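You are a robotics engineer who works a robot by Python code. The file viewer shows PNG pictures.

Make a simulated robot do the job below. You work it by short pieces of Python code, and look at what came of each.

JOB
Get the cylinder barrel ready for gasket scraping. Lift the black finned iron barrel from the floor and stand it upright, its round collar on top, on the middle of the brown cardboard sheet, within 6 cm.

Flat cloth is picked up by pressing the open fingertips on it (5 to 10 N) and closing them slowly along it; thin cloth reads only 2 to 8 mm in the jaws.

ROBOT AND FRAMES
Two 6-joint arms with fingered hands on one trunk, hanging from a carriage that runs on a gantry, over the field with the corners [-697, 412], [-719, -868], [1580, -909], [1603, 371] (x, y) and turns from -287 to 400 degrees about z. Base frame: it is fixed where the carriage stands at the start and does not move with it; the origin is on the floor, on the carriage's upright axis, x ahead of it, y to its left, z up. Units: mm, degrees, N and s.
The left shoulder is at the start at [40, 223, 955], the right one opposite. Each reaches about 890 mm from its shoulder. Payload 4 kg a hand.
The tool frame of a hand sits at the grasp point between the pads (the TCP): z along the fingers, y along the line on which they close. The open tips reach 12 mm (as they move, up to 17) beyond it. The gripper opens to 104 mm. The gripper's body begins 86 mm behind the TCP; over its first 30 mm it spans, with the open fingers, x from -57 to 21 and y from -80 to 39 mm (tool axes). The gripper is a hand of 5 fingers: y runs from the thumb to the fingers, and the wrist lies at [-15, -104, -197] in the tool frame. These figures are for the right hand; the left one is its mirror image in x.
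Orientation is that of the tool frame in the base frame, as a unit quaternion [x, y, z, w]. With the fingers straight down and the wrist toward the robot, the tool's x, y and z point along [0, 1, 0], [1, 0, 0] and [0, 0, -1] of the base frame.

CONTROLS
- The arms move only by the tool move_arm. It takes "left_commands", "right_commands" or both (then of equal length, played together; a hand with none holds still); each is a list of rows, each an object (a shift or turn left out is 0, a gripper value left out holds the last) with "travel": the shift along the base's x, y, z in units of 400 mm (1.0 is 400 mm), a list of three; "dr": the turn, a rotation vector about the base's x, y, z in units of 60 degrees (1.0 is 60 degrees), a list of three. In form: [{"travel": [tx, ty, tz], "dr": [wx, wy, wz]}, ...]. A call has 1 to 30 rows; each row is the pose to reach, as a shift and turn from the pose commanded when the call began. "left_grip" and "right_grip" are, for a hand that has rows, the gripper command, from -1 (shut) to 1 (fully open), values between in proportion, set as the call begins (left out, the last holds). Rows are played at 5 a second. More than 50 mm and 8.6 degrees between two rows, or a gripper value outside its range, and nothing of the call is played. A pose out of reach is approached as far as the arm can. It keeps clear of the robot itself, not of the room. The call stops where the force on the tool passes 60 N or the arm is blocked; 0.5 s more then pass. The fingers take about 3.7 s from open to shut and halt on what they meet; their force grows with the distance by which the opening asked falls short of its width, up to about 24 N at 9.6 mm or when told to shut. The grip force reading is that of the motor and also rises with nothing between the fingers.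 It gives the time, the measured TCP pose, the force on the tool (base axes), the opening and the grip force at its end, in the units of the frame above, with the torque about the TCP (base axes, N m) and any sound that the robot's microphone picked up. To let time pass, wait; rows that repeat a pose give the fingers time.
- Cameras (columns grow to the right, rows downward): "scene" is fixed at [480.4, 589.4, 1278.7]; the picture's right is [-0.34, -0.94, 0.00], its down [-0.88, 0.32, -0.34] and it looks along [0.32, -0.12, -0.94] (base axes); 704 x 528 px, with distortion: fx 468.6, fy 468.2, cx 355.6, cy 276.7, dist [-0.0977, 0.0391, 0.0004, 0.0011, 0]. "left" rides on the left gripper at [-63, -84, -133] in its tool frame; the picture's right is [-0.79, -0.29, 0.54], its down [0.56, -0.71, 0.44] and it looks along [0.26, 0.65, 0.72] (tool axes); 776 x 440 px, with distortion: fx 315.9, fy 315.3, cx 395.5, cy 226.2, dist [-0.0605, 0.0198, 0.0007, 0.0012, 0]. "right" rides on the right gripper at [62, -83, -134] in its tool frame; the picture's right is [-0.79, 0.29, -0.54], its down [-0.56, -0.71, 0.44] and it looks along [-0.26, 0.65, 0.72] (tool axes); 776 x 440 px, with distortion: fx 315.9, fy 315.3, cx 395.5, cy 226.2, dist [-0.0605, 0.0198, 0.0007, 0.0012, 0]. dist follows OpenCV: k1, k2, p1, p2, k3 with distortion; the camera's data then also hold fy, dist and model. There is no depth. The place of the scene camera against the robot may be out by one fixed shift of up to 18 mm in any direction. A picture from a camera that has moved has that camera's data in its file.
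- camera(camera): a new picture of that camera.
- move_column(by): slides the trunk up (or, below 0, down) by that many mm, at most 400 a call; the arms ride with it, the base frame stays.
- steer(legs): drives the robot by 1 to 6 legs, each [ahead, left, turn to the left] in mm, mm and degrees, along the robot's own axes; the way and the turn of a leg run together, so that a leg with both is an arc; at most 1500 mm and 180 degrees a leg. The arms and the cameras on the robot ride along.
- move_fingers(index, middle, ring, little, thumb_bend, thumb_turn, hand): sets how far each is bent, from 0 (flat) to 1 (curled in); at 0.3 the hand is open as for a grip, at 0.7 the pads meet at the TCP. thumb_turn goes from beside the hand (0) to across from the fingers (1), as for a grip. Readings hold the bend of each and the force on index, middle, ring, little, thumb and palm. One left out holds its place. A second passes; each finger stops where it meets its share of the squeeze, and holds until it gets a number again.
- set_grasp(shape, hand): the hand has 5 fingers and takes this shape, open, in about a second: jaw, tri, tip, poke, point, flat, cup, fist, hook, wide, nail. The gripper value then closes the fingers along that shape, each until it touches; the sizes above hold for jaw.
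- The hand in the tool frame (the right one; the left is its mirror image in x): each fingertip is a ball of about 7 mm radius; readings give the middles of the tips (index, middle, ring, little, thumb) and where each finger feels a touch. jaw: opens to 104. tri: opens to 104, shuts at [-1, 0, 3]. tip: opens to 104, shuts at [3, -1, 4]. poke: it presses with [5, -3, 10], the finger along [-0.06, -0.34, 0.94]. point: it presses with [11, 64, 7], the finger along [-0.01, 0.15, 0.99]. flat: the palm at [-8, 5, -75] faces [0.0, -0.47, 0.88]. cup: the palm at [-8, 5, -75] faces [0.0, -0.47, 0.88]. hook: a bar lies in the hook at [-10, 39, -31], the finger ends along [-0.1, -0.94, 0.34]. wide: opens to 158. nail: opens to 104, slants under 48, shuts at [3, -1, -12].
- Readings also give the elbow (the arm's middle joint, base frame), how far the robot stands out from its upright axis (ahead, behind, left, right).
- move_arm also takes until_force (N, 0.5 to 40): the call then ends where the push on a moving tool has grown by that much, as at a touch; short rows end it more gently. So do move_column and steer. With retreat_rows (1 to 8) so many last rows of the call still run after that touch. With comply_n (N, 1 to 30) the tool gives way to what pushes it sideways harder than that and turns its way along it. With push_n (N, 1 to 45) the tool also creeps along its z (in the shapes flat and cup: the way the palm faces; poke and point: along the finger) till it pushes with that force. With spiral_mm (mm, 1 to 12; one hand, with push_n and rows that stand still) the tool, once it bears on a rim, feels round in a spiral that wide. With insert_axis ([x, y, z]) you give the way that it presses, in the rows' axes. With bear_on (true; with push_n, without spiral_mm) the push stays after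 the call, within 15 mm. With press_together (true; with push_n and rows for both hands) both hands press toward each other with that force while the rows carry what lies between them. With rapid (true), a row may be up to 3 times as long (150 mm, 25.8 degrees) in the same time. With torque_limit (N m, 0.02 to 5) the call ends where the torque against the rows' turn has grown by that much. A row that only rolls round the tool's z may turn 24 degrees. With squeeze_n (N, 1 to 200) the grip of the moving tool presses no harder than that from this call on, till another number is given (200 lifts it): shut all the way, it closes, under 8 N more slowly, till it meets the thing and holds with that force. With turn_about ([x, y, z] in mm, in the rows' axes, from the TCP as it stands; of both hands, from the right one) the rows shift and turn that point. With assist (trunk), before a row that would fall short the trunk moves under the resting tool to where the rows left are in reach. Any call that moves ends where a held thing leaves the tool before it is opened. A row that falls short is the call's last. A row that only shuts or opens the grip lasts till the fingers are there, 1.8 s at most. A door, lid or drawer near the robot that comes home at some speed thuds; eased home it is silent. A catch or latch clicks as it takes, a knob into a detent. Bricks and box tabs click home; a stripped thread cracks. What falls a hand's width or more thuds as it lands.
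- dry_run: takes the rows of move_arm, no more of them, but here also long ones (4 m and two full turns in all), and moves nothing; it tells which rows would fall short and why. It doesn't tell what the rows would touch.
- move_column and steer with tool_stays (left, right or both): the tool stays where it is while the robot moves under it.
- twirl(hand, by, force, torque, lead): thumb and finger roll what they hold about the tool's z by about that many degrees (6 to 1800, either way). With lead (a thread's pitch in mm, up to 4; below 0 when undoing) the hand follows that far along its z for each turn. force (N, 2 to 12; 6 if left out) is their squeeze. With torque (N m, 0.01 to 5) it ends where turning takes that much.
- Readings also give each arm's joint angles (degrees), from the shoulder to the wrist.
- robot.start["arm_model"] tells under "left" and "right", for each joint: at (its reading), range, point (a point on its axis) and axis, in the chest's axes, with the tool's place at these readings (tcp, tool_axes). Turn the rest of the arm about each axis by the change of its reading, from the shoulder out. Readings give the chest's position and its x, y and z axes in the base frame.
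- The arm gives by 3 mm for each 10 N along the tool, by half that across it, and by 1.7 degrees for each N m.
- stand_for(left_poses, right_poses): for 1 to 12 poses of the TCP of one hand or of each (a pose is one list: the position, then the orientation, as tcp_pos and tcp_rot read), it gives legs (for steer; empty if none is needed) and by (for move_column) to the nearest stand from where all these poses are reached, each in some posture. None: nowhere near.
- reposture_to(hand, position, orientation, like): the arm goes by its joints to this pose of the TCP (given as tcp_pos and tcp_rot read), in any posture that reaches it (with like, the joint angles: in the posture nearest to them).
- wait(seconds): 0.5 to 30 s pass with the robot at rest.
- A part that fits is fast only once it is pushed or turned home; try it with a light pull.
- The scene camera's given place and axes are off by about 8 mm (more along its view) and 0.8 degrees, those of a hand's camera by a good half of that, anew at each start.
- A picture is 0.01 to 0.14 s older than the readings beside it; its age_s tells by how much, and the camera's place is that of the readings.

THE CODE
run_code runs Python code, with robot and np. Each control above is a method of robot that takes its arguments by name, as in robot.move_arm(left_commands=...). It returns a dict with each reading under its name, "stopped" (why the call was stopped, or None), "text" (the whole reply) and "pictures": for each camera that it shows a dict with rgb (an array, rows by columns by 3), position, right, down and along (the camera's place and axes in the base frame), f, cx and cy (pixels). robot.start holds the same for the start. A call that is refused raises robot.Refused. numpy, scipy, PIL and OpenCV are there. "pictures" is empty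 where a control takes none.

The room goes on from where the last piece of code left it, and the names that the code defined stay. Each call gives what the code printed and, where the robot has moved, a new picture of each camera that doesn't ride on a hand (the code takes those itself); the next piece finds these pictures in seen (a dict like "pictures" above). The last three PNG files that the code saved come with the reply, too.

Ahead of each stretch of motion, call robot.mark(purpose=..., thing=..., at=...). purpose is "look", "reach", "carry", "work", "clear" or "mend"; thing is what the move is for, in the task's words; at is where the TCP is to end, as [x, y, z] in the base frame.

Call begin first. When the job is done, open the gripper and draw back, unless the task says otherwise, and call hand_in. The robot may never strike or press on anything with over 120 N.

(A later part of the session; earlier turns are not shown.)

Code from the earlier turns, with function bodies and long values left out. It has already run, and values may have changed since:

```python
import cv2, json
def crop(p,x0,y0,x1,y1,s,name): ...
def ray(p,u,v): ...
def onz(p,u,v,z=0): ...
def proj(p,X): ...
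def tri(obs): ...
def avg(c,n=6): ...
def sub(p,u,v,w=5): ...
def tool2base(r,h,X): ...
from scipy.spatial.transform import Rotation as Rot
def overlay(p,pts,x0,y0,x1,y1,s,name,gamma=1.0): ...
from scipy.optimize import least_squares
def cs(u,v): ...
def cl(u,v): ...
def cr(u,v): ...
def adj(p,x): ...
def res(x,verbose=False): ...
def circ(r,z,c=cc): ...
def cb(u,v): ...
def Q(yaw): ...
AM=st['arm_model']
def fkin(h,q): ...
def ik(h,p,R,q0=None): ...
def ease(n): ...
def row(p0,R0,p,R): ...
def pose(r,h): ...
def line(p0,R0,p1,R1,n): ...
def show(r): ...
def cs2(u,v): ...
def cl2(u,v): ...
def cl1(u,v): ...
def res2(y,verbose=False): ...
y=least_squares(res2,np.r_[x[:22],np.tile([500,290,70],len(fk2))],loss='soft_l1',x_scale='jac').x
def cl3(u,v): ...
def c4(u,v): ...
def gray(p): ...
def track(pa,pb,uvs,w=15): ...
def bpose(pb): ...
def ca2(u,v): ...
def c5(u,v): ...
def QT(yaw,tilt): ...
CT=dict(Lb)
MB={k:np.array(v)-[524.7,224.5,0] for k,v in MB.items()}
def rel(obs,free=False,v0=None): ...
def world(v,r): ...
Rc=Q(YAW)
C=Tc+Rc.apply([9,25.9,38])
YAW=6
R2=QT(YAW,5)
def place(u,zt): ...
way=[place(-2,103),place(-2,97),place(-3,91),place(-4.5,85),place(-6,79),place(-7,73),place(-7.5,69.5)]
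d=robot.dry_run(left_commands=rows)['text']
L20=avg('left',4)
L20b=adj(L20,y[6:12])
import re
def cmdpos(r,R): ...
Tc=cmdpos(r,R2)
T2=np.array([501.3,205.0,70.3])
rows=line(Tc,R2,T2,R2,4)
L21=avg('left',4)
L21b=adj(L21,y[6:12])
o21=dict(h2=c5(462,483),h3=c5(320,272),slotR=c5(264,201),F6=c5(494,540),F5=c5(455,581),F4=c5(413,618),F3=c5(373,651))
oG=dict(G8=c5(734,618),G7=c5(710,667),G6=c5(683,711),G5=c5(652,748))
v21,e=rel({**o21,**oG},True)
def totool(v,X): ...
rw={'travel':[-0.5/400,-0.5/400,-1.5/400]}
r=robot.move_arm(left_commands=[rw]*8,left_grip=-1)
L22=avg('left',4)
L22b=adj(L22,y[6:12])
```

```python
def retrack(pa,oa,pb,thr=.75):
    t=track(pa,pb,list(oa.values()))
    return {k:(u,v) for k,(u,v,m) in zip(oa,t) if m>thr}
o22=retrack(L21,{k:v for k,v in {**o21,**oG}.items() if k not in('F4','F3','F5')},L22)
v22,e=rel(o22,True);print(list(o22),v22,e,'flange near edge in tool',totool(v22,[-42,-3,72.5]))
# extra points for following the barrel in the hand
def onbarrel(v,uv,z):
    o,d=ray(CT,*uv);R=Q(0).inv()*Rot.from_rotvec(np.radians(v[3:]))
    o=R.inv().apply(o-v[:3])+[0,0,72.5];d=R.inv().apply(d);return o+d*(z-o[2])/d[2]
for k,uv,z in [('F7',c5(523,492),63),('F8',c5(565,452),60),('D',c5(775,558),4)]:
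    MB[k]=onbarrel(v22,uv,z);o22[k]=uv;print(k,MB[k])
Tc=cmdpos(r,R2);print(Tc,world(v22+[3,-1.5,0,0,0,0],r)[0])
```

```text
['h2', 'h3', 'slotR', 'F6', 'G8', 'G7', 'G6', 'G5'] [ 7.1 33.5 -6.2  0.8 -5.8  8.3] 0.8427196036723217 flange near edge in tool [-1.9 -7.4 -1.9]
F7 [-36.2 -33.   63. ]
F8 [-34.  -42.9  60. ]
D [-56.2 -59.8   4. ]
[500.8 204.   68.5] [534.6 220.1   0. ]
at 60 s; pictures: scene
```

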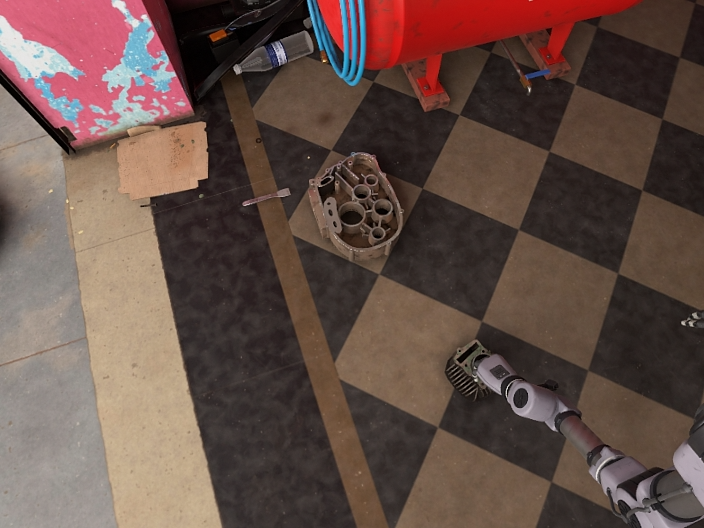

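```python
robot.mark(purpose='carry',thing='cylinder barrel',at=[1507,894,72])
T2=Tc.copy();C=np.array([533.5,219.5,0])
ax=Rot.from_euler('z',12,degrees=True).apply([0,1,0]);E=C+Rot.from_euler('z',12,degrees=True).apply([70,0,0])
def piv(t):
    R=Rot.from_rotvec(ax*np.radians(t));return E+R.apply(T2-E),R*R2
rows=[row(*piv(0),*piv(30*s)) for s in ease(14)]
d=robot.dry_run(left_commands=rows)['text'];print(d);assert 'fall short' not in d
r=robot.move_arm(left_commands=rows+[rows[-1]]);show(r)
def check(name='a1.png',ref=None):
    p=avg('left',4);pa,oa=ref or (L22,o22)
    o=retrack(pa,oa,p,.7);overlay(p,[],280,100,580,440,3,name,0.8)
    if len(o)<5: print('lost track',list(o));return p,o,None
    v,e=rel(o,True,v22);pb,Rb=world(v+[3,-1.5,0,0,0,0],r);a=Rb.apply([0,0,1])
    print(len(o),'pts; in hand',v,'res',round(e,1),'flange edge',totool(v,[-42,-3,72.5]),'\n base centre',pb,'axis',100*a,'tilt',round(np.degrees(np.arccos(a[2])),1))
    print(' far corners',[pb+Rb.apply(X) for X in [(61,-34,0),(72,24,0),(58,48,0)]])
    return p,o,v
L23,o23,v23=check()
```

```text
every row is in reach
left fingertips at the last pose, as now bent (base frame): [[561.0, 208.0, 99.0], [553.0, 225.0, 103.0], [559.0, 242.0, 101.0], [557.0, 261.0, 114.0], [537.0, 213.0, 117.0]]
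stopped None t 62.8
  left_tcp_pos [546.9, 213.4, 112.1]
  left_tcp_rot [0.64, 0.709, -0.236, -0.177]
  left_ft_force [-1.8, -1.3, -7.9]
  left_wrist_torque [0.18, -0.31, -0.01]
  left_grip_width 10.9
  left_gripper_force 24.1
  left_shape jaw
  left_bend [0.62, 0.67, 0.63, 0.7, 0.66, 1.0]
  left_finger forces [17.9, 5.4, 10.8, 0.1, 20.1, 0.0]
  left_fingertips [[-7.0, 17.1, 4.0], [10.0, 11.2, 3.8], [27.1, 17.1, -0.6], [45.4, 9.3, -12.6], [0.5, -12.7, 2.4]]
  left_touch [[-8.9, 13.7, 4.6], [9.1, 6.5, 4.2], [36.4, 40.5, -30.4], None, [0.5, -7.2, 2.4]]
  left_joint angles [-7.7, -5.2, 0.0, 73.6, -2.9, -62.6, 7.2]
  left_elbow [300.1, 191.6, 489.3]
  right_tcp_pos [383.3, -302.3, 187.5]
  left joints allow a turn about the tool's z of [80.0, -30.0]
  trunk travel left (down, up) [-6.0, 794.0]
  robot x, y, heading [277.7, 0.1, -0.2]
  stands out [355.0, 288.0, 286.0, 364.0]
  chest position [273.7, -0.7, 832.8]
10 pts; in hand [ 7.1 32.7 -7.2  0.5 -7.7  8.6] res 0.8 flange edge [-2.1 -8.  -1.6] 
 base centre [543.5 220.6  35.2] axis [44.1  8.  89.4] tilt 26.6
 far corners [array([604.4, 201.6,   6.9]), array([600. , 260.4,   3.8]), array([582.1, 280.5,  10.9])]
at 63 s; pictures: scene, a1.png
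```

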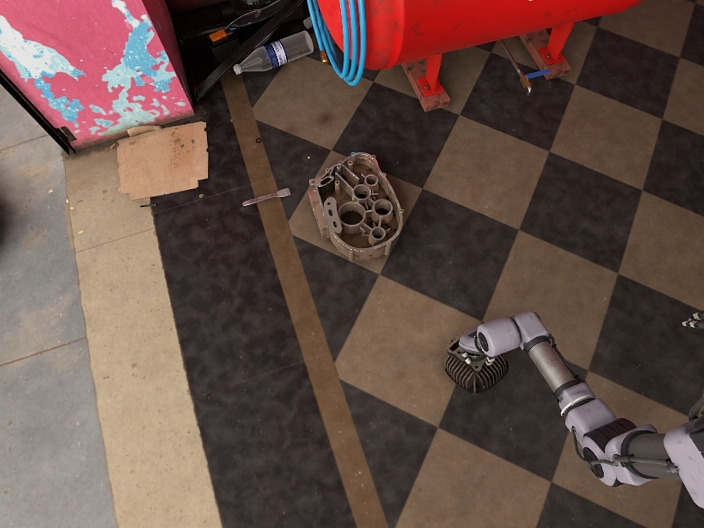

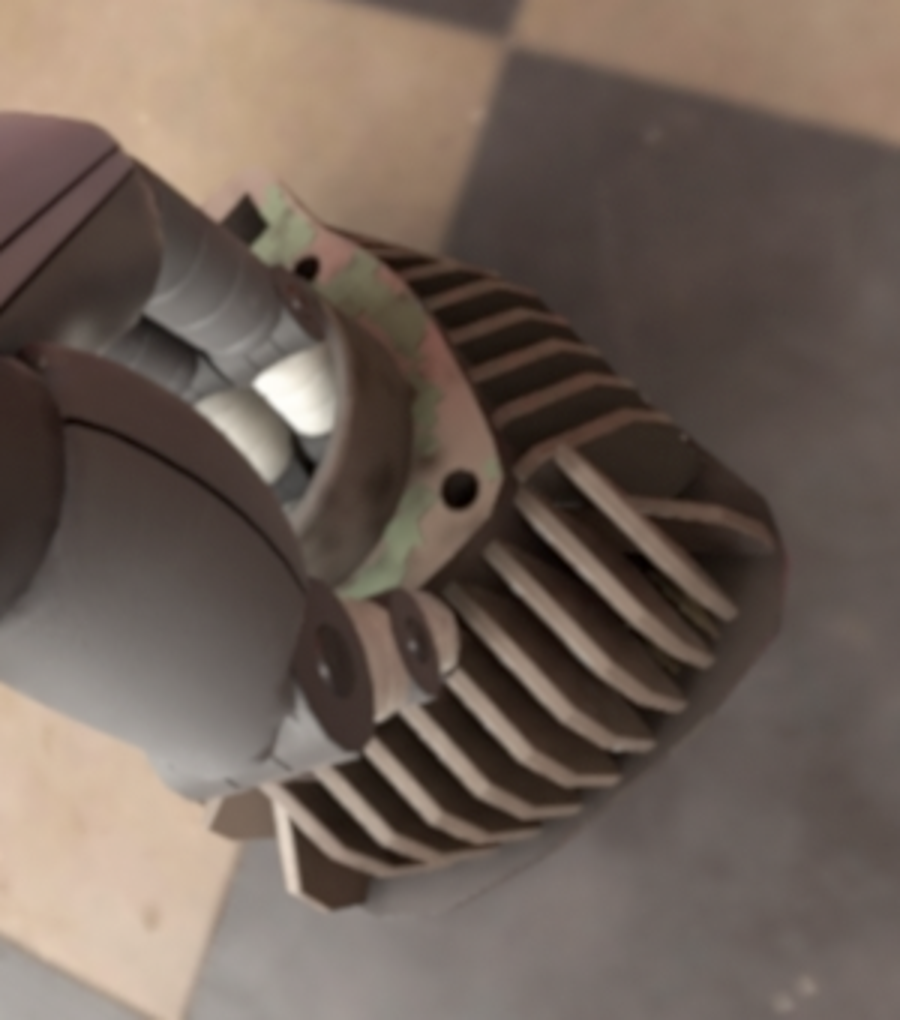

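```python
n=16;tt=np.arange(1,n+1)/n
sm=lambda t:(lambda u:u*u*(3-2*u))(np.clip(t,0,1))
rows=[]
for t in tt:
    p,R=piv(30+17*sm(t/0.65));p=p+[0,0,22*sm((t-0.4)/0.6)];rows.append(row(*piv(30),p,R))
Tc,Rc=p,R
d=robot.dry_run(left_commands=rows)['text'];print(d);assert 'fall short' not in d
r=robot.move_arm(left_commands=rows+[rows[-1]]);show(r)
L24,o24,v24=check()
```

```text
every row is in reach
left fingertips at the last pose, as now bent (base frame): [[591.0, 215.0, 130.0], [585.0, 231.0, 134.0], [589.0, 249.0, 130.0], [591.0, 268.0, 143.0], [573.0, 221.0, 154.0]]
stopped stopped in row 17 (left hand): the held thing left the tool; the commanded pose is now the measured one t 67.0
  left_tcp_pos [581.9, 220.8, 144.6]
  left_tcp_rot [0.605, 0.666, -0.351, -0.259]
  left_ft_force [0.3, 0.0, 0.1]
  left_wrist_torque [-0.01, -0.02, 0.01]
  left_grip_width 1.8
  left_gripper_force 0.0
  left_shape jaw
  left_bend [0.67, 0.71, 0.66, 0.71, 0.72, 1.0]
  left_finger forces [0.0, 0.0, 0.0, 0.0, 0.0, 0.1]
  left_fingertips [[-6.1, 10.6, 4.3], [9.8, 6.1, 3.0], [27.5, 13.6, 0.1], [43.9, 5.9, -12.2], [-1.0, -0.2, -0.8]]
  left_joint angles [8.0, -2.3, 0.0, 60.4, 4.2, -82.3, 6.6]
  left_elbow [392.5, 209.5, 494.1]
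  right_tcp_pos [383.5, -302.0, 187.1]
  left joints allow a turn about the tool's z of [50.0, -60.0]
  trunk travel left (down, up) [-6.0, 794.0]
  robot x, y, heading [277.7, 0.0, -0.2]
  stands out [437.0, 288.0, 302.0, 363.0]
  chest position [273.9, -0.5, 832.9]
lost track []
at 67 s; pictures: scene, a1.png
```

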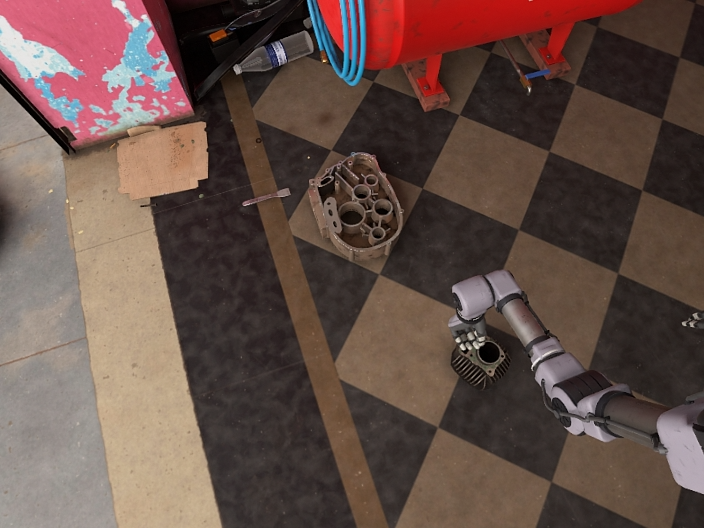

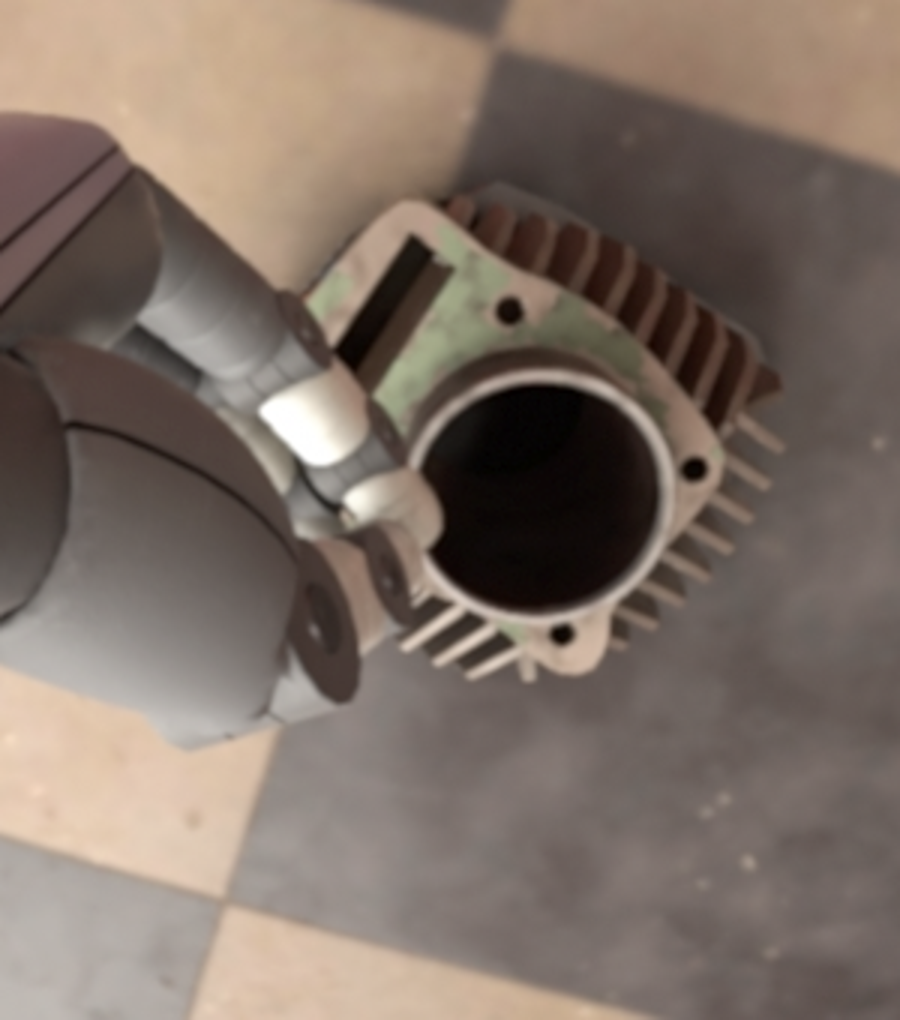

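```python
print([l for l in r['text'].split('\n') if not l.startswith(('left','right'))])
L24=avg('left',5)
o=dict(h1=c5(562,634),h2=c5(694,469),h3=c5(509,311),slotR=c5(412,233))
X=np.array([MB[k] for k in o]);U=np.array(list(o.values()))
p,R=pose(r,'left')
def f(v): return (proj(CT,R.inv().apply(Rot.from_euler('z',v[3],degrees=True).apply(X)+v[:3]-p)-[3,-1,0])-U).ravel()
s=least_squares(f,[535,220,0,20]);print(s.x,np.abs(s.fun).max());Cn=s.x
S4=avg('scene',5);S4b=adj(S4,y[:6])
overlay(S4b,circ(31,93,Cn[:2]),430,305,530,405,9,'a1.png',0.7)
overlay(L24,[],0,0,776,440,1,'a2.png',0.7)
```

```text
['time: 67.0', 'trunk travel left (down, up): [-6.0, 794.0]', 'robot x, y, heading: [277.7, 0.0, -0.2]', 'stands out: [437.0, 288.0, 302.0, 363.0]', 'chest position: [273.9, -0.5, 832.9]', 'chest axes: [[1.0, -0.0009, -0.0004], [0.0009, 1.0, -0.0002], [0.0004, 0.0002, 1.0]]', 'stopped in row 17 (left hand): the held thing left the tool; the commanded pose is now the measured one']
[561.3 193.6   1.2  21.8] 0.21598106937113926
at 67 s; pictures: a1.png, a2.png
```

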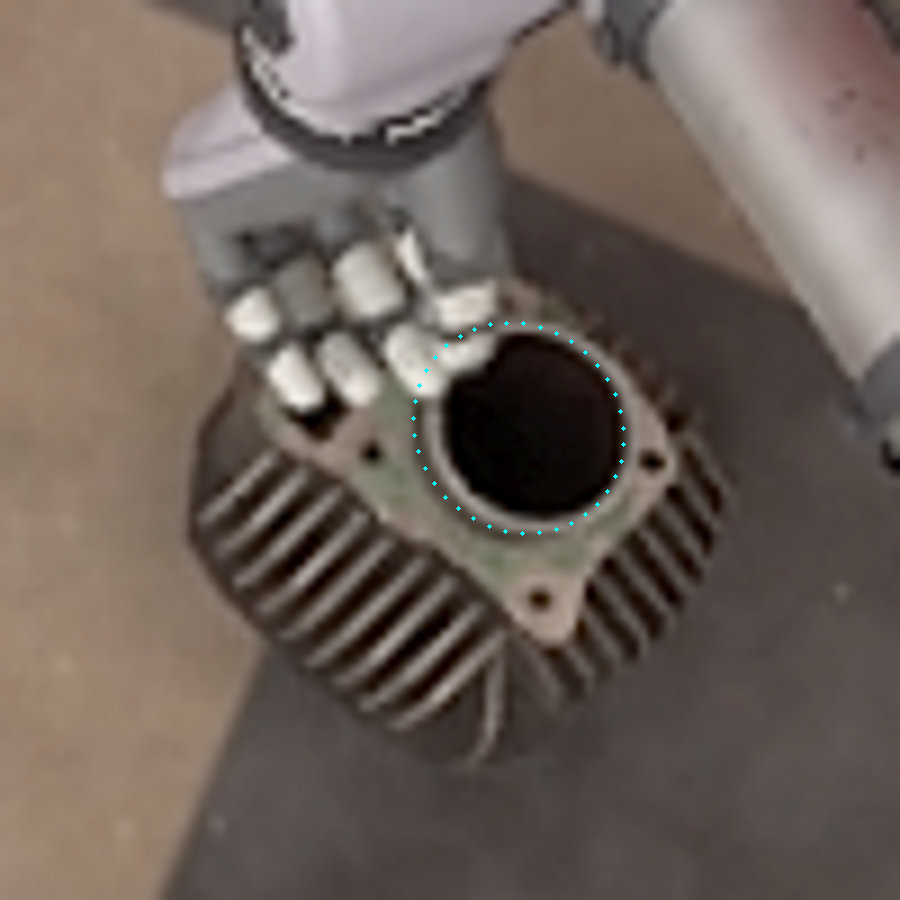

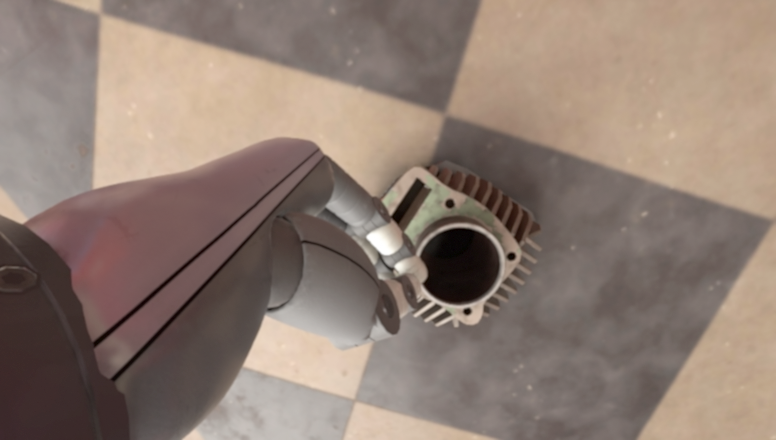

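```python
import time
m=AM['left'];idx=[0,1,3,4,5,6]
AX=np.array([np.array(m['axis'][i])/np.linalg.norm(m['axis'][i]) for i in idx]);PT=np.array([m['point'][i] for i in idx]);AT=np.array(m['at'])[idx];RG=np.array(m['range'])[idx]
KK=[np.array([[0,-a[2],a[1]],[a[2],0,-a[0]],[-a[1],a[0],0]]) for a in AX];K2=[k@k for k in KK]
TC=np.array(m['tcp']);TA=np.array(m['tool_axes']).T
def fkj(q):
    R=np.eye(3);t=np.zeros(3);A=[];Pp=[]
    for i in range(6):
        A.append(R@AX[i]);Pp.append(R@PT[i]+t);a=np.radians(q[i]-AT[i])
        Ri=np.eye(3)+np.sin(a)*KK[i]+(1-np.cos(a))*K2[i]
        t=t+R@(PT[i]-Ri@PT[i]);R=R@Ri
    p=R@TC+t;A=np.array(A);Pp=np.array(Pp)
    return p,R@TA,np.r_[np.cross(A,p-Pp).T,250*A.T],Pp
def ik2(p,Rm,q):
    q=q.copy()
    for it in range(40):
        t,R,J,Pp=fkj(q);e=np.r_[p-t,250*cv2.Rodrigues(Rm@R.T)[0].ravel()]
        if np.linalg.norm(e)<.05: break
        dq=np.degrees(np.linalg.solve(J.T@J+4*np.eye(6),J.T@e));dq*=min(1,15/np.abs(dq).max());q=np.clip(q+dq,RG[:,0],RG[:,1])
    return q,np.linalg.norm(e),np.linalg.svd(J)[1][-1]*np.sign(np.linalg.det(J)),Pp
Rz=lambda a:Rot.from_euler('z',a,degrees=True)
def hold(E,delta,t,tilt0=5):
    # hand pose with the barrel tipped by t about its far edge E, toward the direction delta
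    R=Rz(delta)*Rot.from_euler('y',t,degrees=True)
    return np.array(E)+R.apply([-73-35.2,-8.4,67]),R*QT(-6,tilt0)
def evalpath(poses,cx,cy,hd,cz=830,q0=None,verbose=False):
    q=np.array([0,5,60,0,-70,0.]) if q0 is None else q0;worst=1e9;lim=1e9;Ri=Rz(-hd)
    for n,(p,R) in enumerate(poses):
        q,e,sv,Pp=ik2(Ri.apply(p-[cx,cy,cz]),(Ri*R).as_matrix(),q)
        if verbose: print(p,q,round(e,1),round(sv,1),'wrist',Rz(hd).apply(Pp[4])+[cx,cy,cz],'elbow',Rz(hd).apply(Pp[2])+[cx,cy,cz])
        elif e>1: return -1,-1
        worst=min(worst,sv*SG);lim=min(lim,(q-RG[:,0]).min(),(RG[:,1]-q).min())
    return worst,lim
qn=np.array(r['left_joint angles'])[idx];SG=np.sign(np.linalg.det(fkj(qn)[2]))
print('last grip sv',np.linalg.svd(fkj(np.array([-23.4,-6.9,63.2,-44.9,-10.3,43.6]))[2])[1][-1])
DL=20;En=np.r_[Cn[:2],0]+Rz(DL).apply([73,0,0])
poses=[hold(En,DL,t) for t in (75,65,55,45,35,25,15,8,0)]
out=[];t0=time.time()
for hd in (-30,-15,0,15,30,45):
    for cx in range(330,720,50):
        for cy in range(-200,300,50):
            w,l=evalpath(poses,cx,cy,hd)
            if w>0 and l>5: out.append((round(w,1),round(l),cx,cy,hd))
out.sort(reverse=True);print(out[:12]);print([o for o in out if o[4]==0][:10],time.time()-t0)
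```

```text
last grip sv 12.39425955621077
[(np.float64(40.8), 6, 380, 100, -30), (np.float64(36.9), 7, 680, 0, 45), (np.float64(35.9), 11, 380, 50, -30), (np.float64(35.5), 9, 430, 50, -30), (np.float64(30.9), 15, 430, 0, -30), (np.float64(29.2), 7, 480, 50, -15), (np.float64(28.7), 6, 530, 50, -30), (np.float64(28.3), 8, 480, 50, -30), (np.float64(27.6), 16, 630, -50, 30), (np.float64(27.3), 12, 430, -50, -30), (np.float64(26.8), 7, 430, 50, -15), (np.float64(25.0), 17, 380, 0, -30)]
[(np.float64(16.6), 9, 530, 0, 0), (np.float64(11.3), 10, 480, 0, 0)] 2.835008382797241
at 67 s; pictures: none, as the robot has not moved
```

```python
out=[];t0=time.time()
Cf=np.array([1497,880,3.])
for df in (0,-15,-30,-45,90,110,130):
  Ef=Cf+Rz(df).apply([73,0,0])
  for ds in ((-70,-90,-110) if df<=0 else (130,150,170)):
    poses=[hold(Ef,df+(ds-df)*min(1,t/60),t) for t in (72,60,50,40,30,20,10,0)]
    wx=[(p+R.apply([15,-104,-197])) for p,R in poses]
    cl=min(np.hypot(max(0,1653-w[0]),max(0,755-w[1])) for w in wx)
    for hd in (-15,0,15):
        for cx in (1200,1250,1300):
            w,l=evalpath(poses,cx,375,hd,q0=np.array([15,10,50,60 if df<=0 else -100,-50,0.]))
            if w>0 and l>3: out.append((round(float(w),1),round(l),cx,hd,df,ds,round(cl)))
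out.sort(reverse=True);print(out[:25]);print([o for o in out if o[2]<=1250][:15],time.time()-t0)
```

```text
[(41.0, 18, 1300, 15, -15, -90, 52), (38.4, 20, 1300, 15, 0, -90, 46), (35.0, 27, 1300, 0, -15, -110, 65), (35.0, 25, 1300, 0, -15, -90, 52), (35.0, 23, 1300, 0, -15, -70, 30), (33.8, 27, 1250, 0, -15, -110, 65), (33.8, 25, 1250, 0, -15, -90, 52), (32.1, 22, 1300, -15, -15, -70, 30), (32.1, 22, 1300, -15, -15, -90, 52), (32.1, 22, 1300, -15, -15, -110, 65), (31.6, 14, 1300, -15, 0, -110, 60), (30.5, 28, 1250, 0, 0, -110, 60), (29.3, 31, 1250, -15, -15, -90, 52), (29.3, 31, 1250, -15, -15, -110, 65), (29.3, 27, 1250, -15, -15, -70, 30), (29.3, 14, 1300, -15, 0, -90, 46), (27.1, 14, 1300, -15, 0, -70, 21), (26.3, 29, 1300, 0, 0, -110, 60), (26.3, 27, 1300, 0, 0, -90, 46), (26.3, 19, 1300, 0, 0, -70, 21), (25.7, 24, 1300, 0, -30, -70, 41), (25.6, 25, 1300, 0, -30, -110, 74), (25.6, 23, 1300, 0, -30, -90, 63), (23.0, 33, 1200, -15, -15, -90, 52), (23.0, 33, 1200, -15, -15, -110, 65)]
[(33.8, 27, 1250, 0, -15, -110, 65), (33.8, 25, 1250, 0, -15, -90, 52), (30.5, 28, 1250, 0, 0, -110, 60), (29.3, 31, 1250, -15, -15, -90, 52), (29.3, 31, 1250, -15, -15, -110, 65), (29.3, 27, 1250, -15, -15, -70, 30), (23.0, 33, 1200, -15, -15, -90, 52), (23.0, 33, 1200, -15, -15, -110, 65), (20.3, 32, 1250, -15, 0, -110, 60), (20.3, 23, 1250, -15, 0, -70, 21), (20.2, 32, 1250, -15, 0, -90, 46), (16.9, 35, 1200, -15, 0, -110, 60), (16.9, 30, 1200, -15, 0, -90, 46), (0.1, 20, 1250, 0, -30, -90, 63), (0.1, 20, 1250, 0, -30, -110, 74)] 1.1133911609649658
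at 67 s; pictures: none, as the robot has not moved
```

```python
DL=20;En=np.r_[Cn[:2],0]+Rz(DL).apply([73,0,0])
p0,Rl0=pose(r,'left')
pz,Rz0=hold(En,DL,0)
poses=[(p0,Rl0)]+[hold(En,DL,t) for t in (75,60,45,30,15,0)]+[(pz+[0,0,44],Rz0)]
print(evalpath(poses,400,40,-30,cz=832,verbose=True))
def leg(r,cx,cy,hd):
    x0_,y0_,h0=r['robot x, y, heading'];d=Rz(-h0).apply([cx-x0_,cy-y0_,0])[:2];t=np.radians(hd-h0)
    Vm=np.eye(2) if abs(t)<1e-6 else np.array([[np.sin(t),-(1-np.cos(t))],[1-np.cos(t),np.sin(t)]])/t
    return [float(v) for v in np.linalg.solve(Vm,d)]+[float(hd-h0)]
robot.mark(purpose='mend',thing='cylinder barrel, three fingers in its bore again after the slip',at=[float(v) for v in pz])
r=robot.steer(legs=[leg(r,400,40,-30)],tool_stays='left');show(r)
p0,Rl0=pose(r,'left');Tc=cmdpos(r,Rl0)
T1=pz+Rz(DL).apply([5,0,45]);R2=Rz0
rows=line(Tc,Rl0,T1,R2,10)
for k,rw in enumerate(rows): rw['travel'][2]+=10*np.sin(np.pi*ease(10)[k])/400
d=robot.dry_run(left_commands=rows)['text'];print(d);assert 'fall short' not in d and not r['stopped']
r=robot.move_arm(left_commands=rows,left_grip=-0.36);show(r);Tc=T1.copy()
L25=avg('left',4);overlay(L25,[],280,100,580,440,3,'a1.png',0.8)
```

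```text
[581.9 220.8 144.6] [-35.    7.3  96.2  20.1 -70.4  32.5] 0.0 119.5 wrist [666.6 263.8 347.2] elbow [419.7 336.3 535.1]
[667.2 223.2 121.9] [ -0.8  17.2  46.8  48.9 -85.1  19.7] 0.0 48.3 wrist [825.1 306.2 257. ] elbow [619.3 288.1 502.9]
[636.4 212.  127.2] [-20.   14.2  78.7  38.5 -77.8  33.8] 0.0 107.1 wrist [755.7 280.9 303.5] elbow [514.1 329.1 508.2]
[605.3 200.7 123.9] [-31.    6.   90.8  19.2 -66.4  39.3] 0.0 119.0 wrist [677.4 252.4 329.3] elbow [433.8 319.6 523.2]
[576.1 190.1 112.1] [-38.3  -4.6  91.1  -3.7 -49.2  44.2] 0.0 104.9 wrist [595.5 222.6 332.7] elbow [368.6 283.6 544.2]
[550.8 180.8  92.7] [-42.1 -11.5  78.6 -41.  -26.6  71.1] 0.0 44.7 wrist [515.6 193.5 313.3] elbow [335.7 255.6 561.4]
[531.  173.6  67. ] [ -40.1   -8.6   58.9 -108.2  -26.5  140.9] 0.0 49.4 wrist [443.1 167.2 272.6] elbow [350.5 266.3 552.3]
[531.  173.6 111. ] [-47.3 -11.6  72.2 -98.7 -25.1 126.9] 0.0 45.9 wrist [443.1 167.1 316.6] elbow [314.7 267.  581.3]
(np.float64(44.71995230400755), np.float64(11.423344339635248))
stopped None t 71.8
  left_tcp_pos [581.2, 222.2, 145.7]
  left_tcp_rot [0.604, 0.668, -0.349, -0.259]
  left_ft_force [0.6, 0.1, 0.2]
  left_wrist_torque [0.02, 0.02, -0.04]
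  left_grip_width 0.0
  left_gripper_force 2.6
  left_shape jaw
  left_bend [0.7, 0.71, 0.71, 0.71, 0.7, 1.0]
  left_finger forces [0.0, 0.0, 0.1, 0.1, 0.0, 0.1]
  left_fingertips [[-6.1, 5.9, 3.8], [9.9, 4.1, 3.7], [26.4, 4.5, 0.1], [43.6, 5.1, -12.0], [0.2, -3.6, 2.7]]
  left_joint angles [-34.5, 7.4, 0.0, 96.2, 19.9, -70.8, 32.5]
  left_elbow [419.0, 335.4, 532.6]
  right_tcp_pos [343.9, -275.2, 186.2]
  trunk travel left (down, up) [-6.0, 794.0]
  robot x, y, heading [394.0, 38.6, -29.4]
  stands out [260.0, 288.0, 370.0, 364.0]
  chest position [396.0, 40.8, 833.1]
left hand would fall short: row 6, 7, 8, 9, 10 (row 6: the arm would meet the robot's body; short by 10.0 mm and 6.0 degrees; another posture of the arm reaches the last pose; with assist the robot looks for a place from which the rows are in reach)
left fingertips at the last pose, as now bent (base frame): [[543.0, 171.0, 107.0], [537.0, 186.0, 108.0], [534.0, 202.0, 112.0], [531.0, 220.0, 123.0], [532.0, 174.0, 109.0]]
Traceback (most recent call last):
  File "code48", line 17, in <module>
    d=robot.dry_run(left_commands=rows)['text'];print(d);assert 'fall short' not in d and not r['stopped']
                                                                ^^^^^^^^^^^^^^^^^^^^^^^^^^^^^^^^^^^^^^^^^^
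AssertionError
at 72 s; pictures: scene
```

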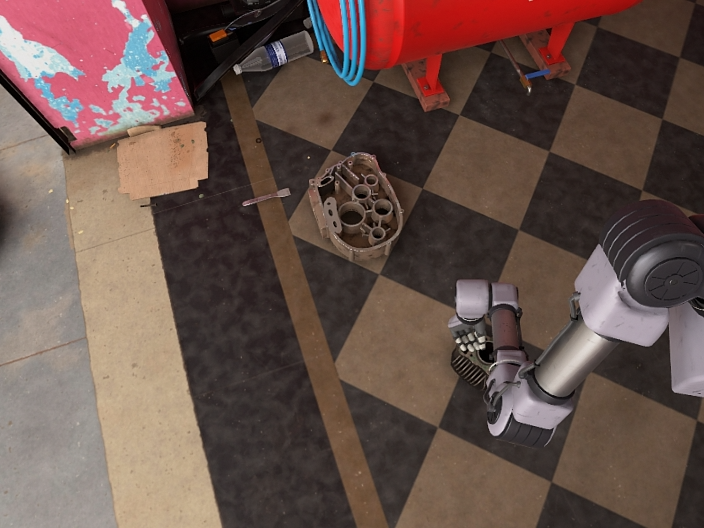

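```python
RG[1,0]=-7
poses=[hold(En,DL,t) for t in (72,60,45,35,25,15,8,0)]+[(pz+[0,0,44],Rz0)]
out=[]
for hd in (-45,-37,-29.4):
    for cx in range(280,460,20):
        for cy in range(-100,60,20):
            w,l=evalpath(poses,cx,cy,hd,cz=832)
            if w>0 and l>1: out.append((round(float(w),1),round(l),cx,cy,hd))
out.sort(reverse=True);print(out[:10]);print([o for o in out if o[4]==-29.4][:10])
```

```text
[(35.9, 1, 340, 0, -45), (34.0, 3, 360, -20, -45), (33.0, 1, 380, -20, -45), (32.2, 1, 360, 0, -29.4), (31.7, 2, 400, -20, -37), (31.3, 3, 360, -20, -37), (31.0, 3, 380, -20, -37), (30.7, 5, 360, -40, -45), (30.1, 4, 400, -40, -37), (29.5, 2, 340, 0, -37)]
[(32.2, 1, 360, 0, -29.4), (28.3, 1, 420, -20, -29.4), (28.1, 3, 380, -20, -29.4), (27.6, 2, 400, -20, -29.4), (26.7, 4, 420, -40, -29.4), (26.5, 3, 440, -40, -29.4), (26.1, 4, 360, -20, -29.4), (25.8, 6, 380, -40, -29.4), (25.6, 5, 400, -40, -29.4), (25.3, 6, 420, -60, -29.4)]
at 72 s; pictures: none, as the robot has not moved
```

```python
r=robot.steer(legs=[leg(r,375,-25,-29.4)]);print(r['stopped'],r['robot x, y, heading'],r['left_tcp_pos'])
p0,Rl0=pose(r,'left');Tc=cmdpos(r,Rl0)
rows=line(Tc,Rl0,T1,R2,10)
for k,rw in enumerate(rows): rw['travel'][2]+=8*np.sin(np.pi*ease(10)[k])/400
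d=robot.dry_run(left_commands=rows+[row(Tc,Rl0,*hold(En,DL,t)) for t in range(0,73,6)])['text'];print(d);assert 'fall short' not in d and not r['stopped']
r=robot.move_arm(left_commands=rows,left_grip=-0.36);show(r);Tc=T1.copy()
L25=avg('left',4);overlay(L25,[],280,100,580,440,3,'a1.png',0.8)
```

```text
None [374.3, -20.6, -29.5] [562.7, 157.9, 144.7]
every row is in reach
left fingertips at the last pose, as now bent (base frame): [[661.0, 214.0, 117.0], [655.0, 229.0, 118.0], [654.0, 246.0, 117.0], [660.0, 266.0, 117.0], [658.0, 220.0, 127.0]]
stopped None t 75.8
  left_tcp_pos [535.1, 174.5, 112.4]
  left_tcp_rot [0.616, 0.787, -0.035, -0.025]
  left_ft_force [1.3, -0.4, -0.3]
  left_wrist_torque [-0.03, -0.04, 0.0]
  left_grip_width 31.5
  left_gripper_force 0.1
  left_shape jaw
  left_bend [0.57, 0.57, 0.57, 0.57, 0.58, 1.0]
  left_finger forces [0.0, 0.0, 0.0, 0.0, 0.0, 0.0]
  left_fingertips [[-7.7, 23.6, 3.4], [10.3, 24.6, 3.1], [28.6, 23.7, 0.1], [47.0, 24.2, -11.5], [-0.2, -23.9, 2.9]]
  left_joint angles [-48.4, -3.0, 0.0, 74.0, -90.1, -22.1, 125.9]
  left_elbow [304.8, 250.7, 580.1]
  right_tcp_pos [325.5, -337.8, 186.6]
  left joints allow a turn about the tool's z of [20.0, -20.0]
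  trunk travel left (down, up) [-6.0, 794.0]
  robot x, y, heading [374.3, -20.5, -29.5]
  stands out [260.0, 287.0, 323.0, 363.0]
  chest position [378.4, -24.1, 832.6]
at 76 s; pictures: scene, a1.png
```

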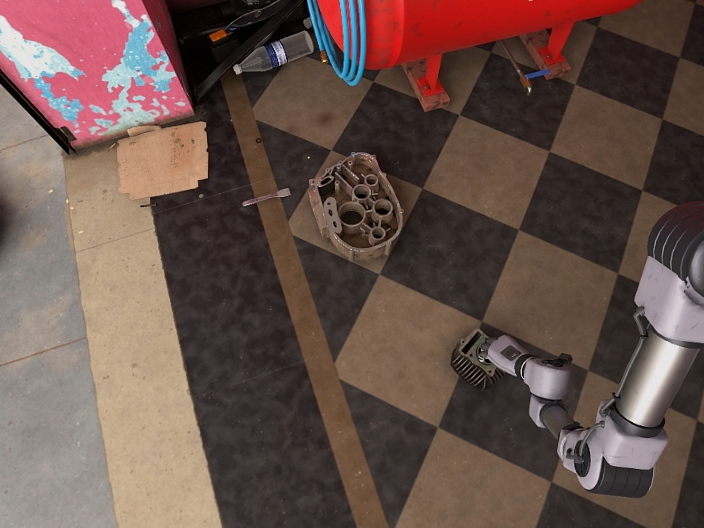

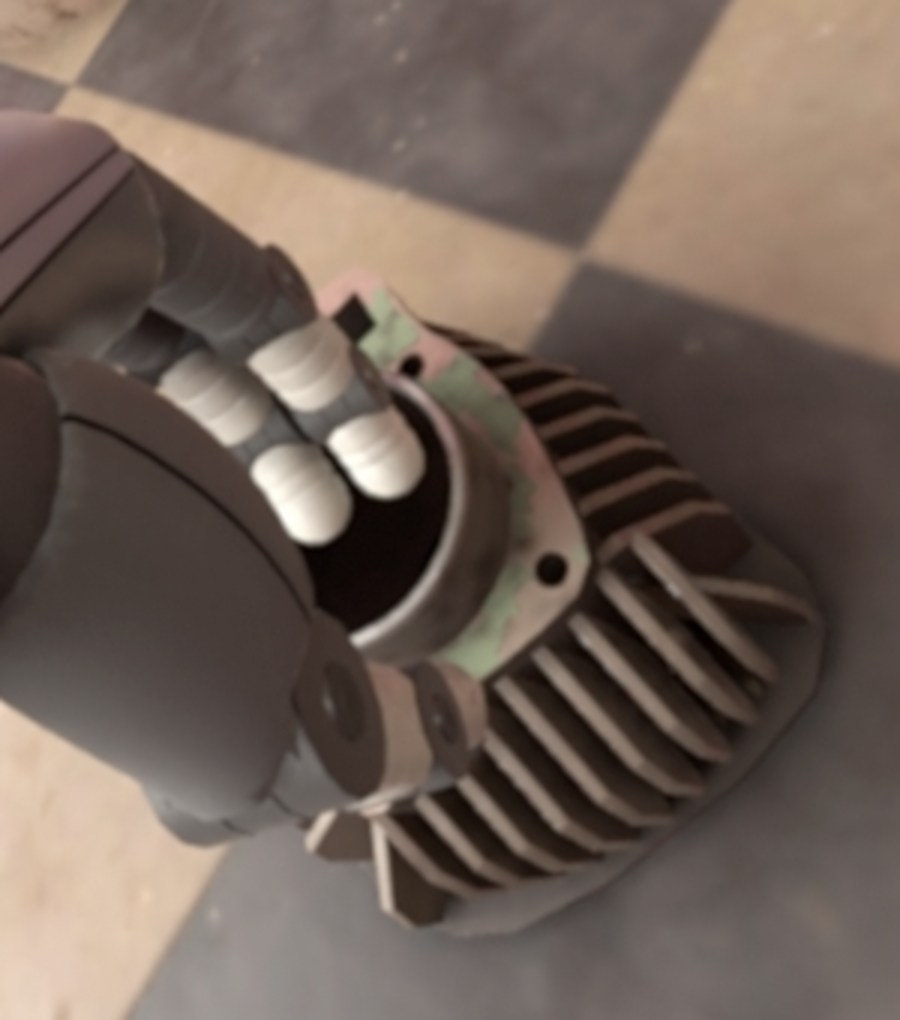

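```python
o25=dict(h2=c5(551,569),h3=c5(411,366),slotR=c5(355,293),F6=c5(581,621),F5=c5(542,653),F4=c5(503,686),F1=c5(424,799),F7=c5(608,577),F8=c5(641,540),G8=c5(775,676),G7=c5(752,718),G6=c5(726,756),G5=c5(697,790))
v25,e=rel(o25,True);print(v25,e)
Cf_=Tc+R2.apply(v25[:3]+[2.8,-1.5,0]);print('flange centre',Cf_)
assert e<2.5 and np.linalg.norm(Cf_[:2]-Cn[:2])<8
C=Cf_.copy();YAW=14
def place(u,zt):
    T=C+Rz(YAW).apply([u,0,0])-R2.apply([10.2,24,3]);T[2]=zt-R2.apply([0,-18,3.3])[2];return T
way=[place(-3,103),place(-3,97),place(-4.5,91),place(-6.5,85),place(-8.5,79),place(-10,73),place(-10.5,69),place(-10.5,66)]
rows=[row(Tc,R2,w,R2) for w in way]
r=robot.move_arm(left_commands=rows,until_force=16);show(r);Tc=cmdpos(r,R2);print(Tc)
L26=avg('left',4);overlay(L26,[],280,100,580,440,3,'a1.png',0.8)
o26=retrack(L22,o22,L26);v26,e=rel(o26,True,v22);print(len(o26),v26,e,totool(v26,[-42,-3,72.5]))
```

```text
[ 8.2 31.5 35.4  1.4 -6.8  7.8] 1.6101490955520603
flange centre [559.1 192.5  74.1]
stopped None t 78.1
  left_tcp_pos [527.5, 172.9, 70.5]
  left_tcp_rot [0.617, 0.786, -0.029, -0.025]
  left_ft_force [-2.6, -1.9, 6.1]
  left_wrist_torque [0.24, -0.34, -0.05]
  left_grip_width 31.4
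  left_gripper_force 0.0
  left_shape jaw
  left_bend [0.57, 0.57, 0.58, 0.57, 0.58, 1.0]
  left_finger forces [5.7, 0.0, 7.8, 0.0, 0.1, 0.0]
  left_fingertips [[-7.7, 23.6, 3.4], [10.3, 24.6, 3.1], [28.6, 23.5, 0.4], [47.0, 24.2, -11.5], [-0.2, -23.9, 2.9]]
  left_touch [[-17.1, 39.7, -26.6], None, [36.4, 45.6, -28.1], None, None]
  left_joint angles [-42.1, -1.2, 0.0, 60.8, -105.8, -23.2, 144.4]
  left_elbow [337.3, 246.9, 558.0]
  right_tcp_pos [324.6, -338.3, 186.6]
  left joints allow a turn about the tool's z of [20.0, -30.0]
  trunk travel left (down, up) [-6.0, 794.0]
  robot x, y, heading [374.3, -20.5, -29.5]
  stands out [260.0, 288.0, 318.0, 364.0]
  chest position [377.8, -24.5, 832.6]
[528.2 174.4  67.9]
11 [ 7.4 36.6 -5.5  0.8 -5.4  7.7] 0.7882983896855649 [-1.2 -4.4 -1.5]
at 78 s; pictures: scene, a1.png
```

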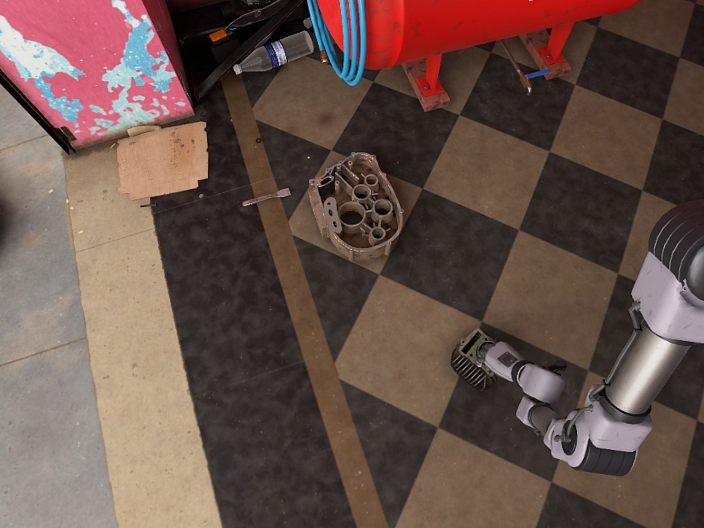

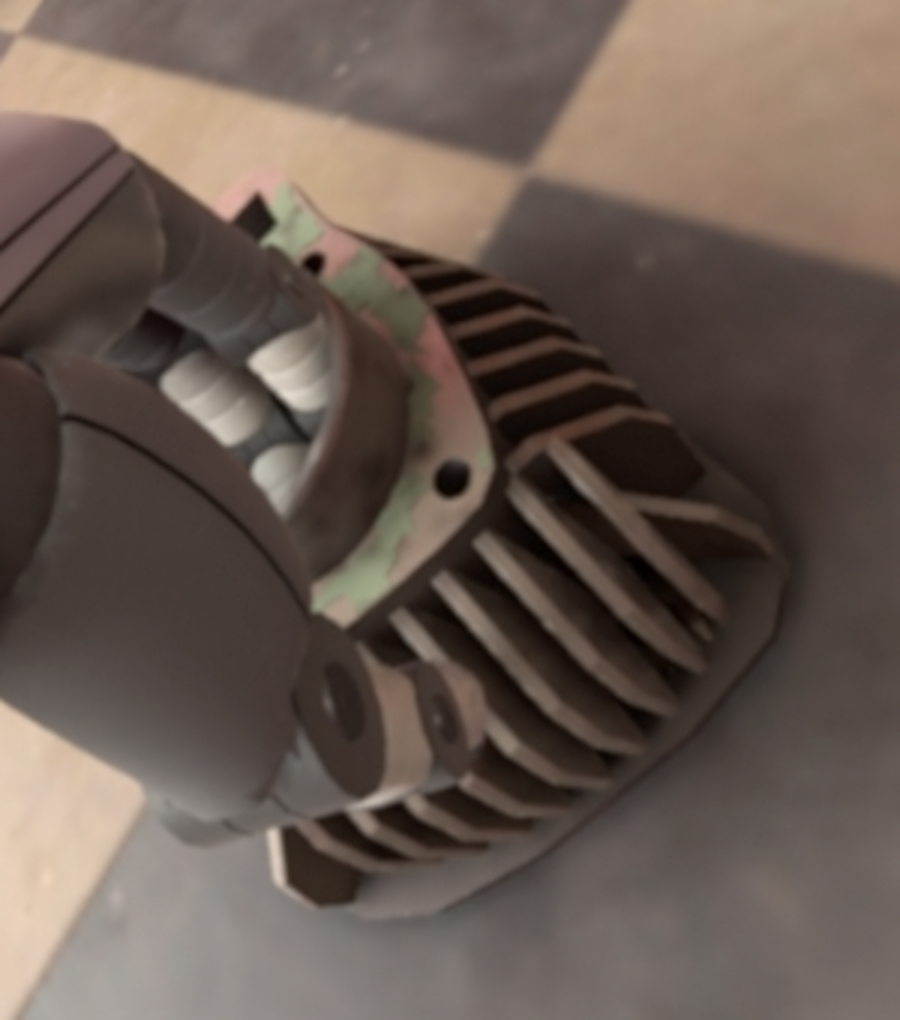

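```python
rw={'travel':[0.3/400,-0.3/400,-1.5/400]}
r=robot.move_arm(left_commands=[rw]*8,left_grip=-1);show(r);Tc=cmdpos(r,R2);print(Tc)
L27,o27,v27=check()
```

```text
stopped None t 79.9
  left_tcp_pos [531.4, 173.9, 68.2]
  left_tcp_rot [0.615, 0.787, -0.031, -0.027]
  left_ft_force [1.3, -1.1, 8.9]
  left_mean force [0.15, -1.12, 6.96]
  left_wrist_torque [0.3, 0.03, 0.0]
  left_grip_width 14.3
  left_gripper_force 13.3
  left_shape jaw
  left_bend [0.62, 0.68, 0.63, 0.7, 0.63, 1.0]
  left_finger forces [10.7, 3.1, 8.1, 0.0, 16.0, 0.0]
  left_fingertips [[-7.0, 16.6, 4.1], [10.5, 9.7, 3.9], [27.2, 16.5, -0.4], [44.7, 9.3, -13.5], [-0.1, -12.9, 2.2]]
  left_touch [[-9.9, 14.0, 5.0], [8.9, 4.6, 3.6], [36.5, 41.1, -30.3], None, [0.9, -13.1, 6.4]]
  left_joint angles [-41.8, -1.2, 0.0, 60.7, -104.5, -22.9, 143.1]
  left_elbow [337.9, 244.8, 557.7]
  right_tcp_pos [326.4, -338.7, 187.9]
  left joints allow a turn about the tool's z of [20.0, -30.0]
  trunk travel left (down, up) [-6.0, 794.0]
  robot x, y, heading [374.3, -20.5, -29.5]
  stands out [260.0, 287.0, 314.0, 362.0]
  chest position [377.8, -23.6, 833.9]
[529.2 173.9  65.9]
11 pts; in hand [ 7.4 32.9 -7.   0.9 -5.7  7.9] res 0.9 flange edge [-1.2 -8.1 -2.8] 
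 base centre [560.4 193.9   0.2] axis [ -0.9  -2.9 100. ] tilt 1.8
 far corners [array([629.7, 184.9,   0.6]), array([618.4, 242.9,   2.2]), array([596.4, 259.9,   2.5])]
at 80 s; pictures: scene, a1.png
```

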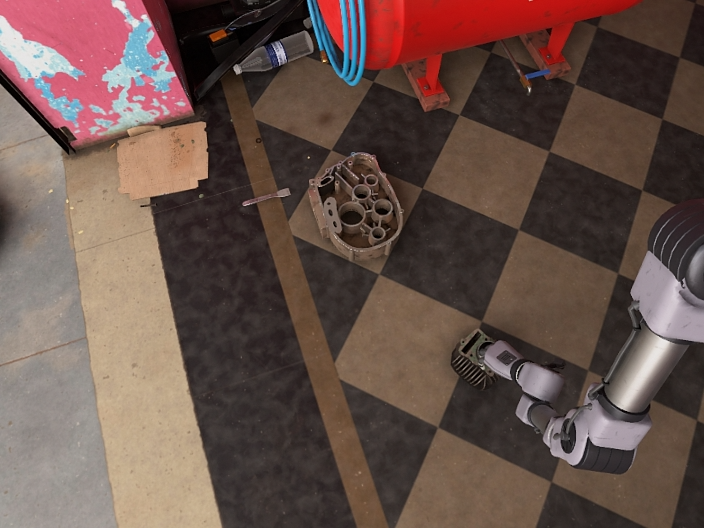

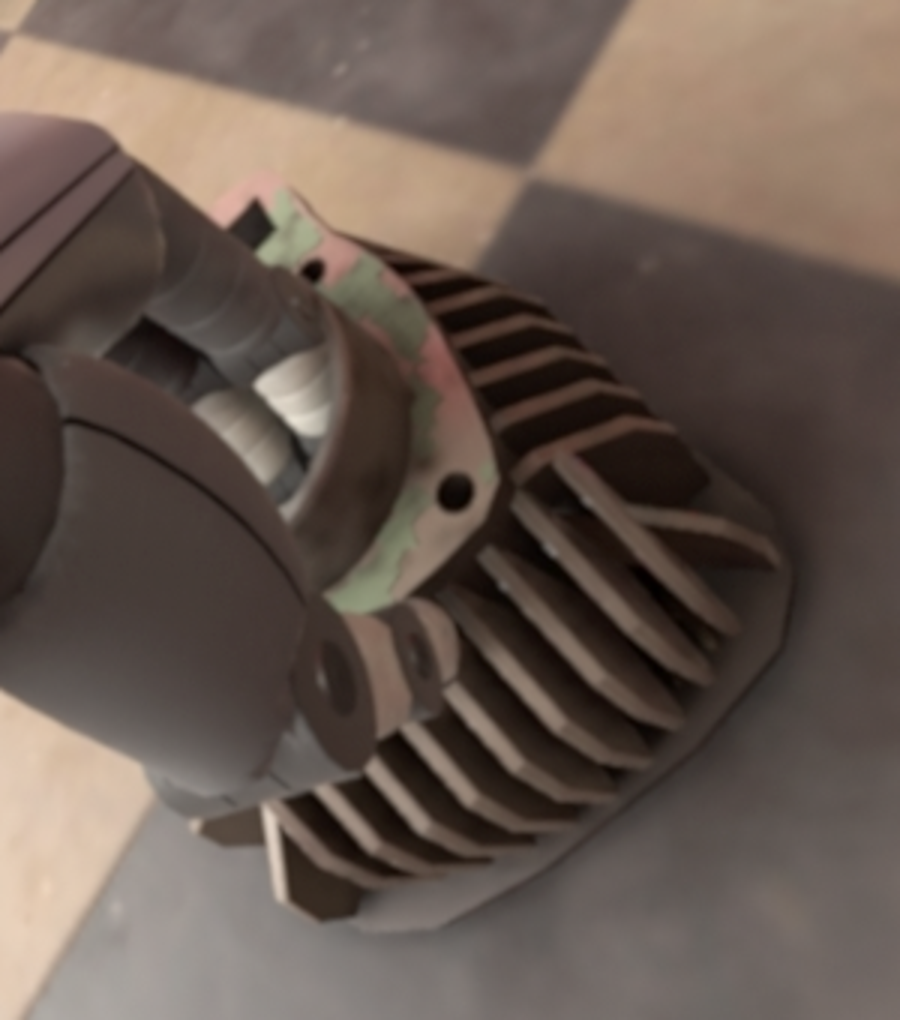

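```python
rw={'travel':[1/400,0,2.4/400]}
r=robot.move_arm(left_commands=[rw]*4,left_grip=-1);show(r);Tc=cmdpos(r,R2);print(Tc)
L27,o27,v27=check()
```

```text
stopped None t 81.2
  left_tcp_pos [532.2, 174.4, 68.9]
  left_tcp_rot [0.617, 0.786, -0.033, -0.027]
  left_ft_force [2.4, -0.4, 1.7]
  left_mean force [1.77, -0.63, 1.62]
  left_wrist_torque [0.18, 0.05, -0.01]
  left_grip_width 13.7
  left_gripper_force 18.1
  left_shape jaw
  left_bend [0.62, 0.68, 0.63, 0.7, 0.64, 1.0]
  left_finger forces [10.9, 3.0, 7.4, 0.1, 13.4, 0.0]
  left_fingertips [[-7.5, 16.4, 5.1], [10.5, 9.7, 3.9], [27.4, 15.9, -0.6], [45.4, 7.5, -11.5], [-0.3, -14.1, 2.2]]
  left_touch [[-9.4, 13.9, 5.1], [8.9, 4.7, 4.2], [36.4, 41.5, -29.0], None, [0.7, -12.4, 5.5]]
  left_joint angles [-41.9, -1.1, 0.0, 60.9, -104.0, -22.6, 142.7]
  left_elbow [339.8, 246.5, 555.1]
  right_tcp_pos [326.4, -338.9, 188.1]
  left joints allow a turn about the tool's z of [20.0, -30.0]
  trunk travel left (down, up) [-6.0, 794.0]
  robot x, y, heading [374.3, -20.5, -29.5]
  stands out [260.0, 287.0, 314.0, 363.0]
  chest position [377.8, -23.8, 833.9]
[530.4 174.   68.6]
11 pts; in hand [ 7.4 32.3 -6.6  1.  -5.9  7.9] res 0.9 flange edge [-1.3 -8.7 -2.3] 
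 base centre [560.7 194.1   0.5] axis [ -0.9  -2.9 100. ] tilt 1.8
 far corners [array([629.9, 184.9,   0.8]), array([618.8, 242.9,   2.4]), array([596.9, 260. ,   2.7])]
at 81 s; pictures: scene, a1.png
```

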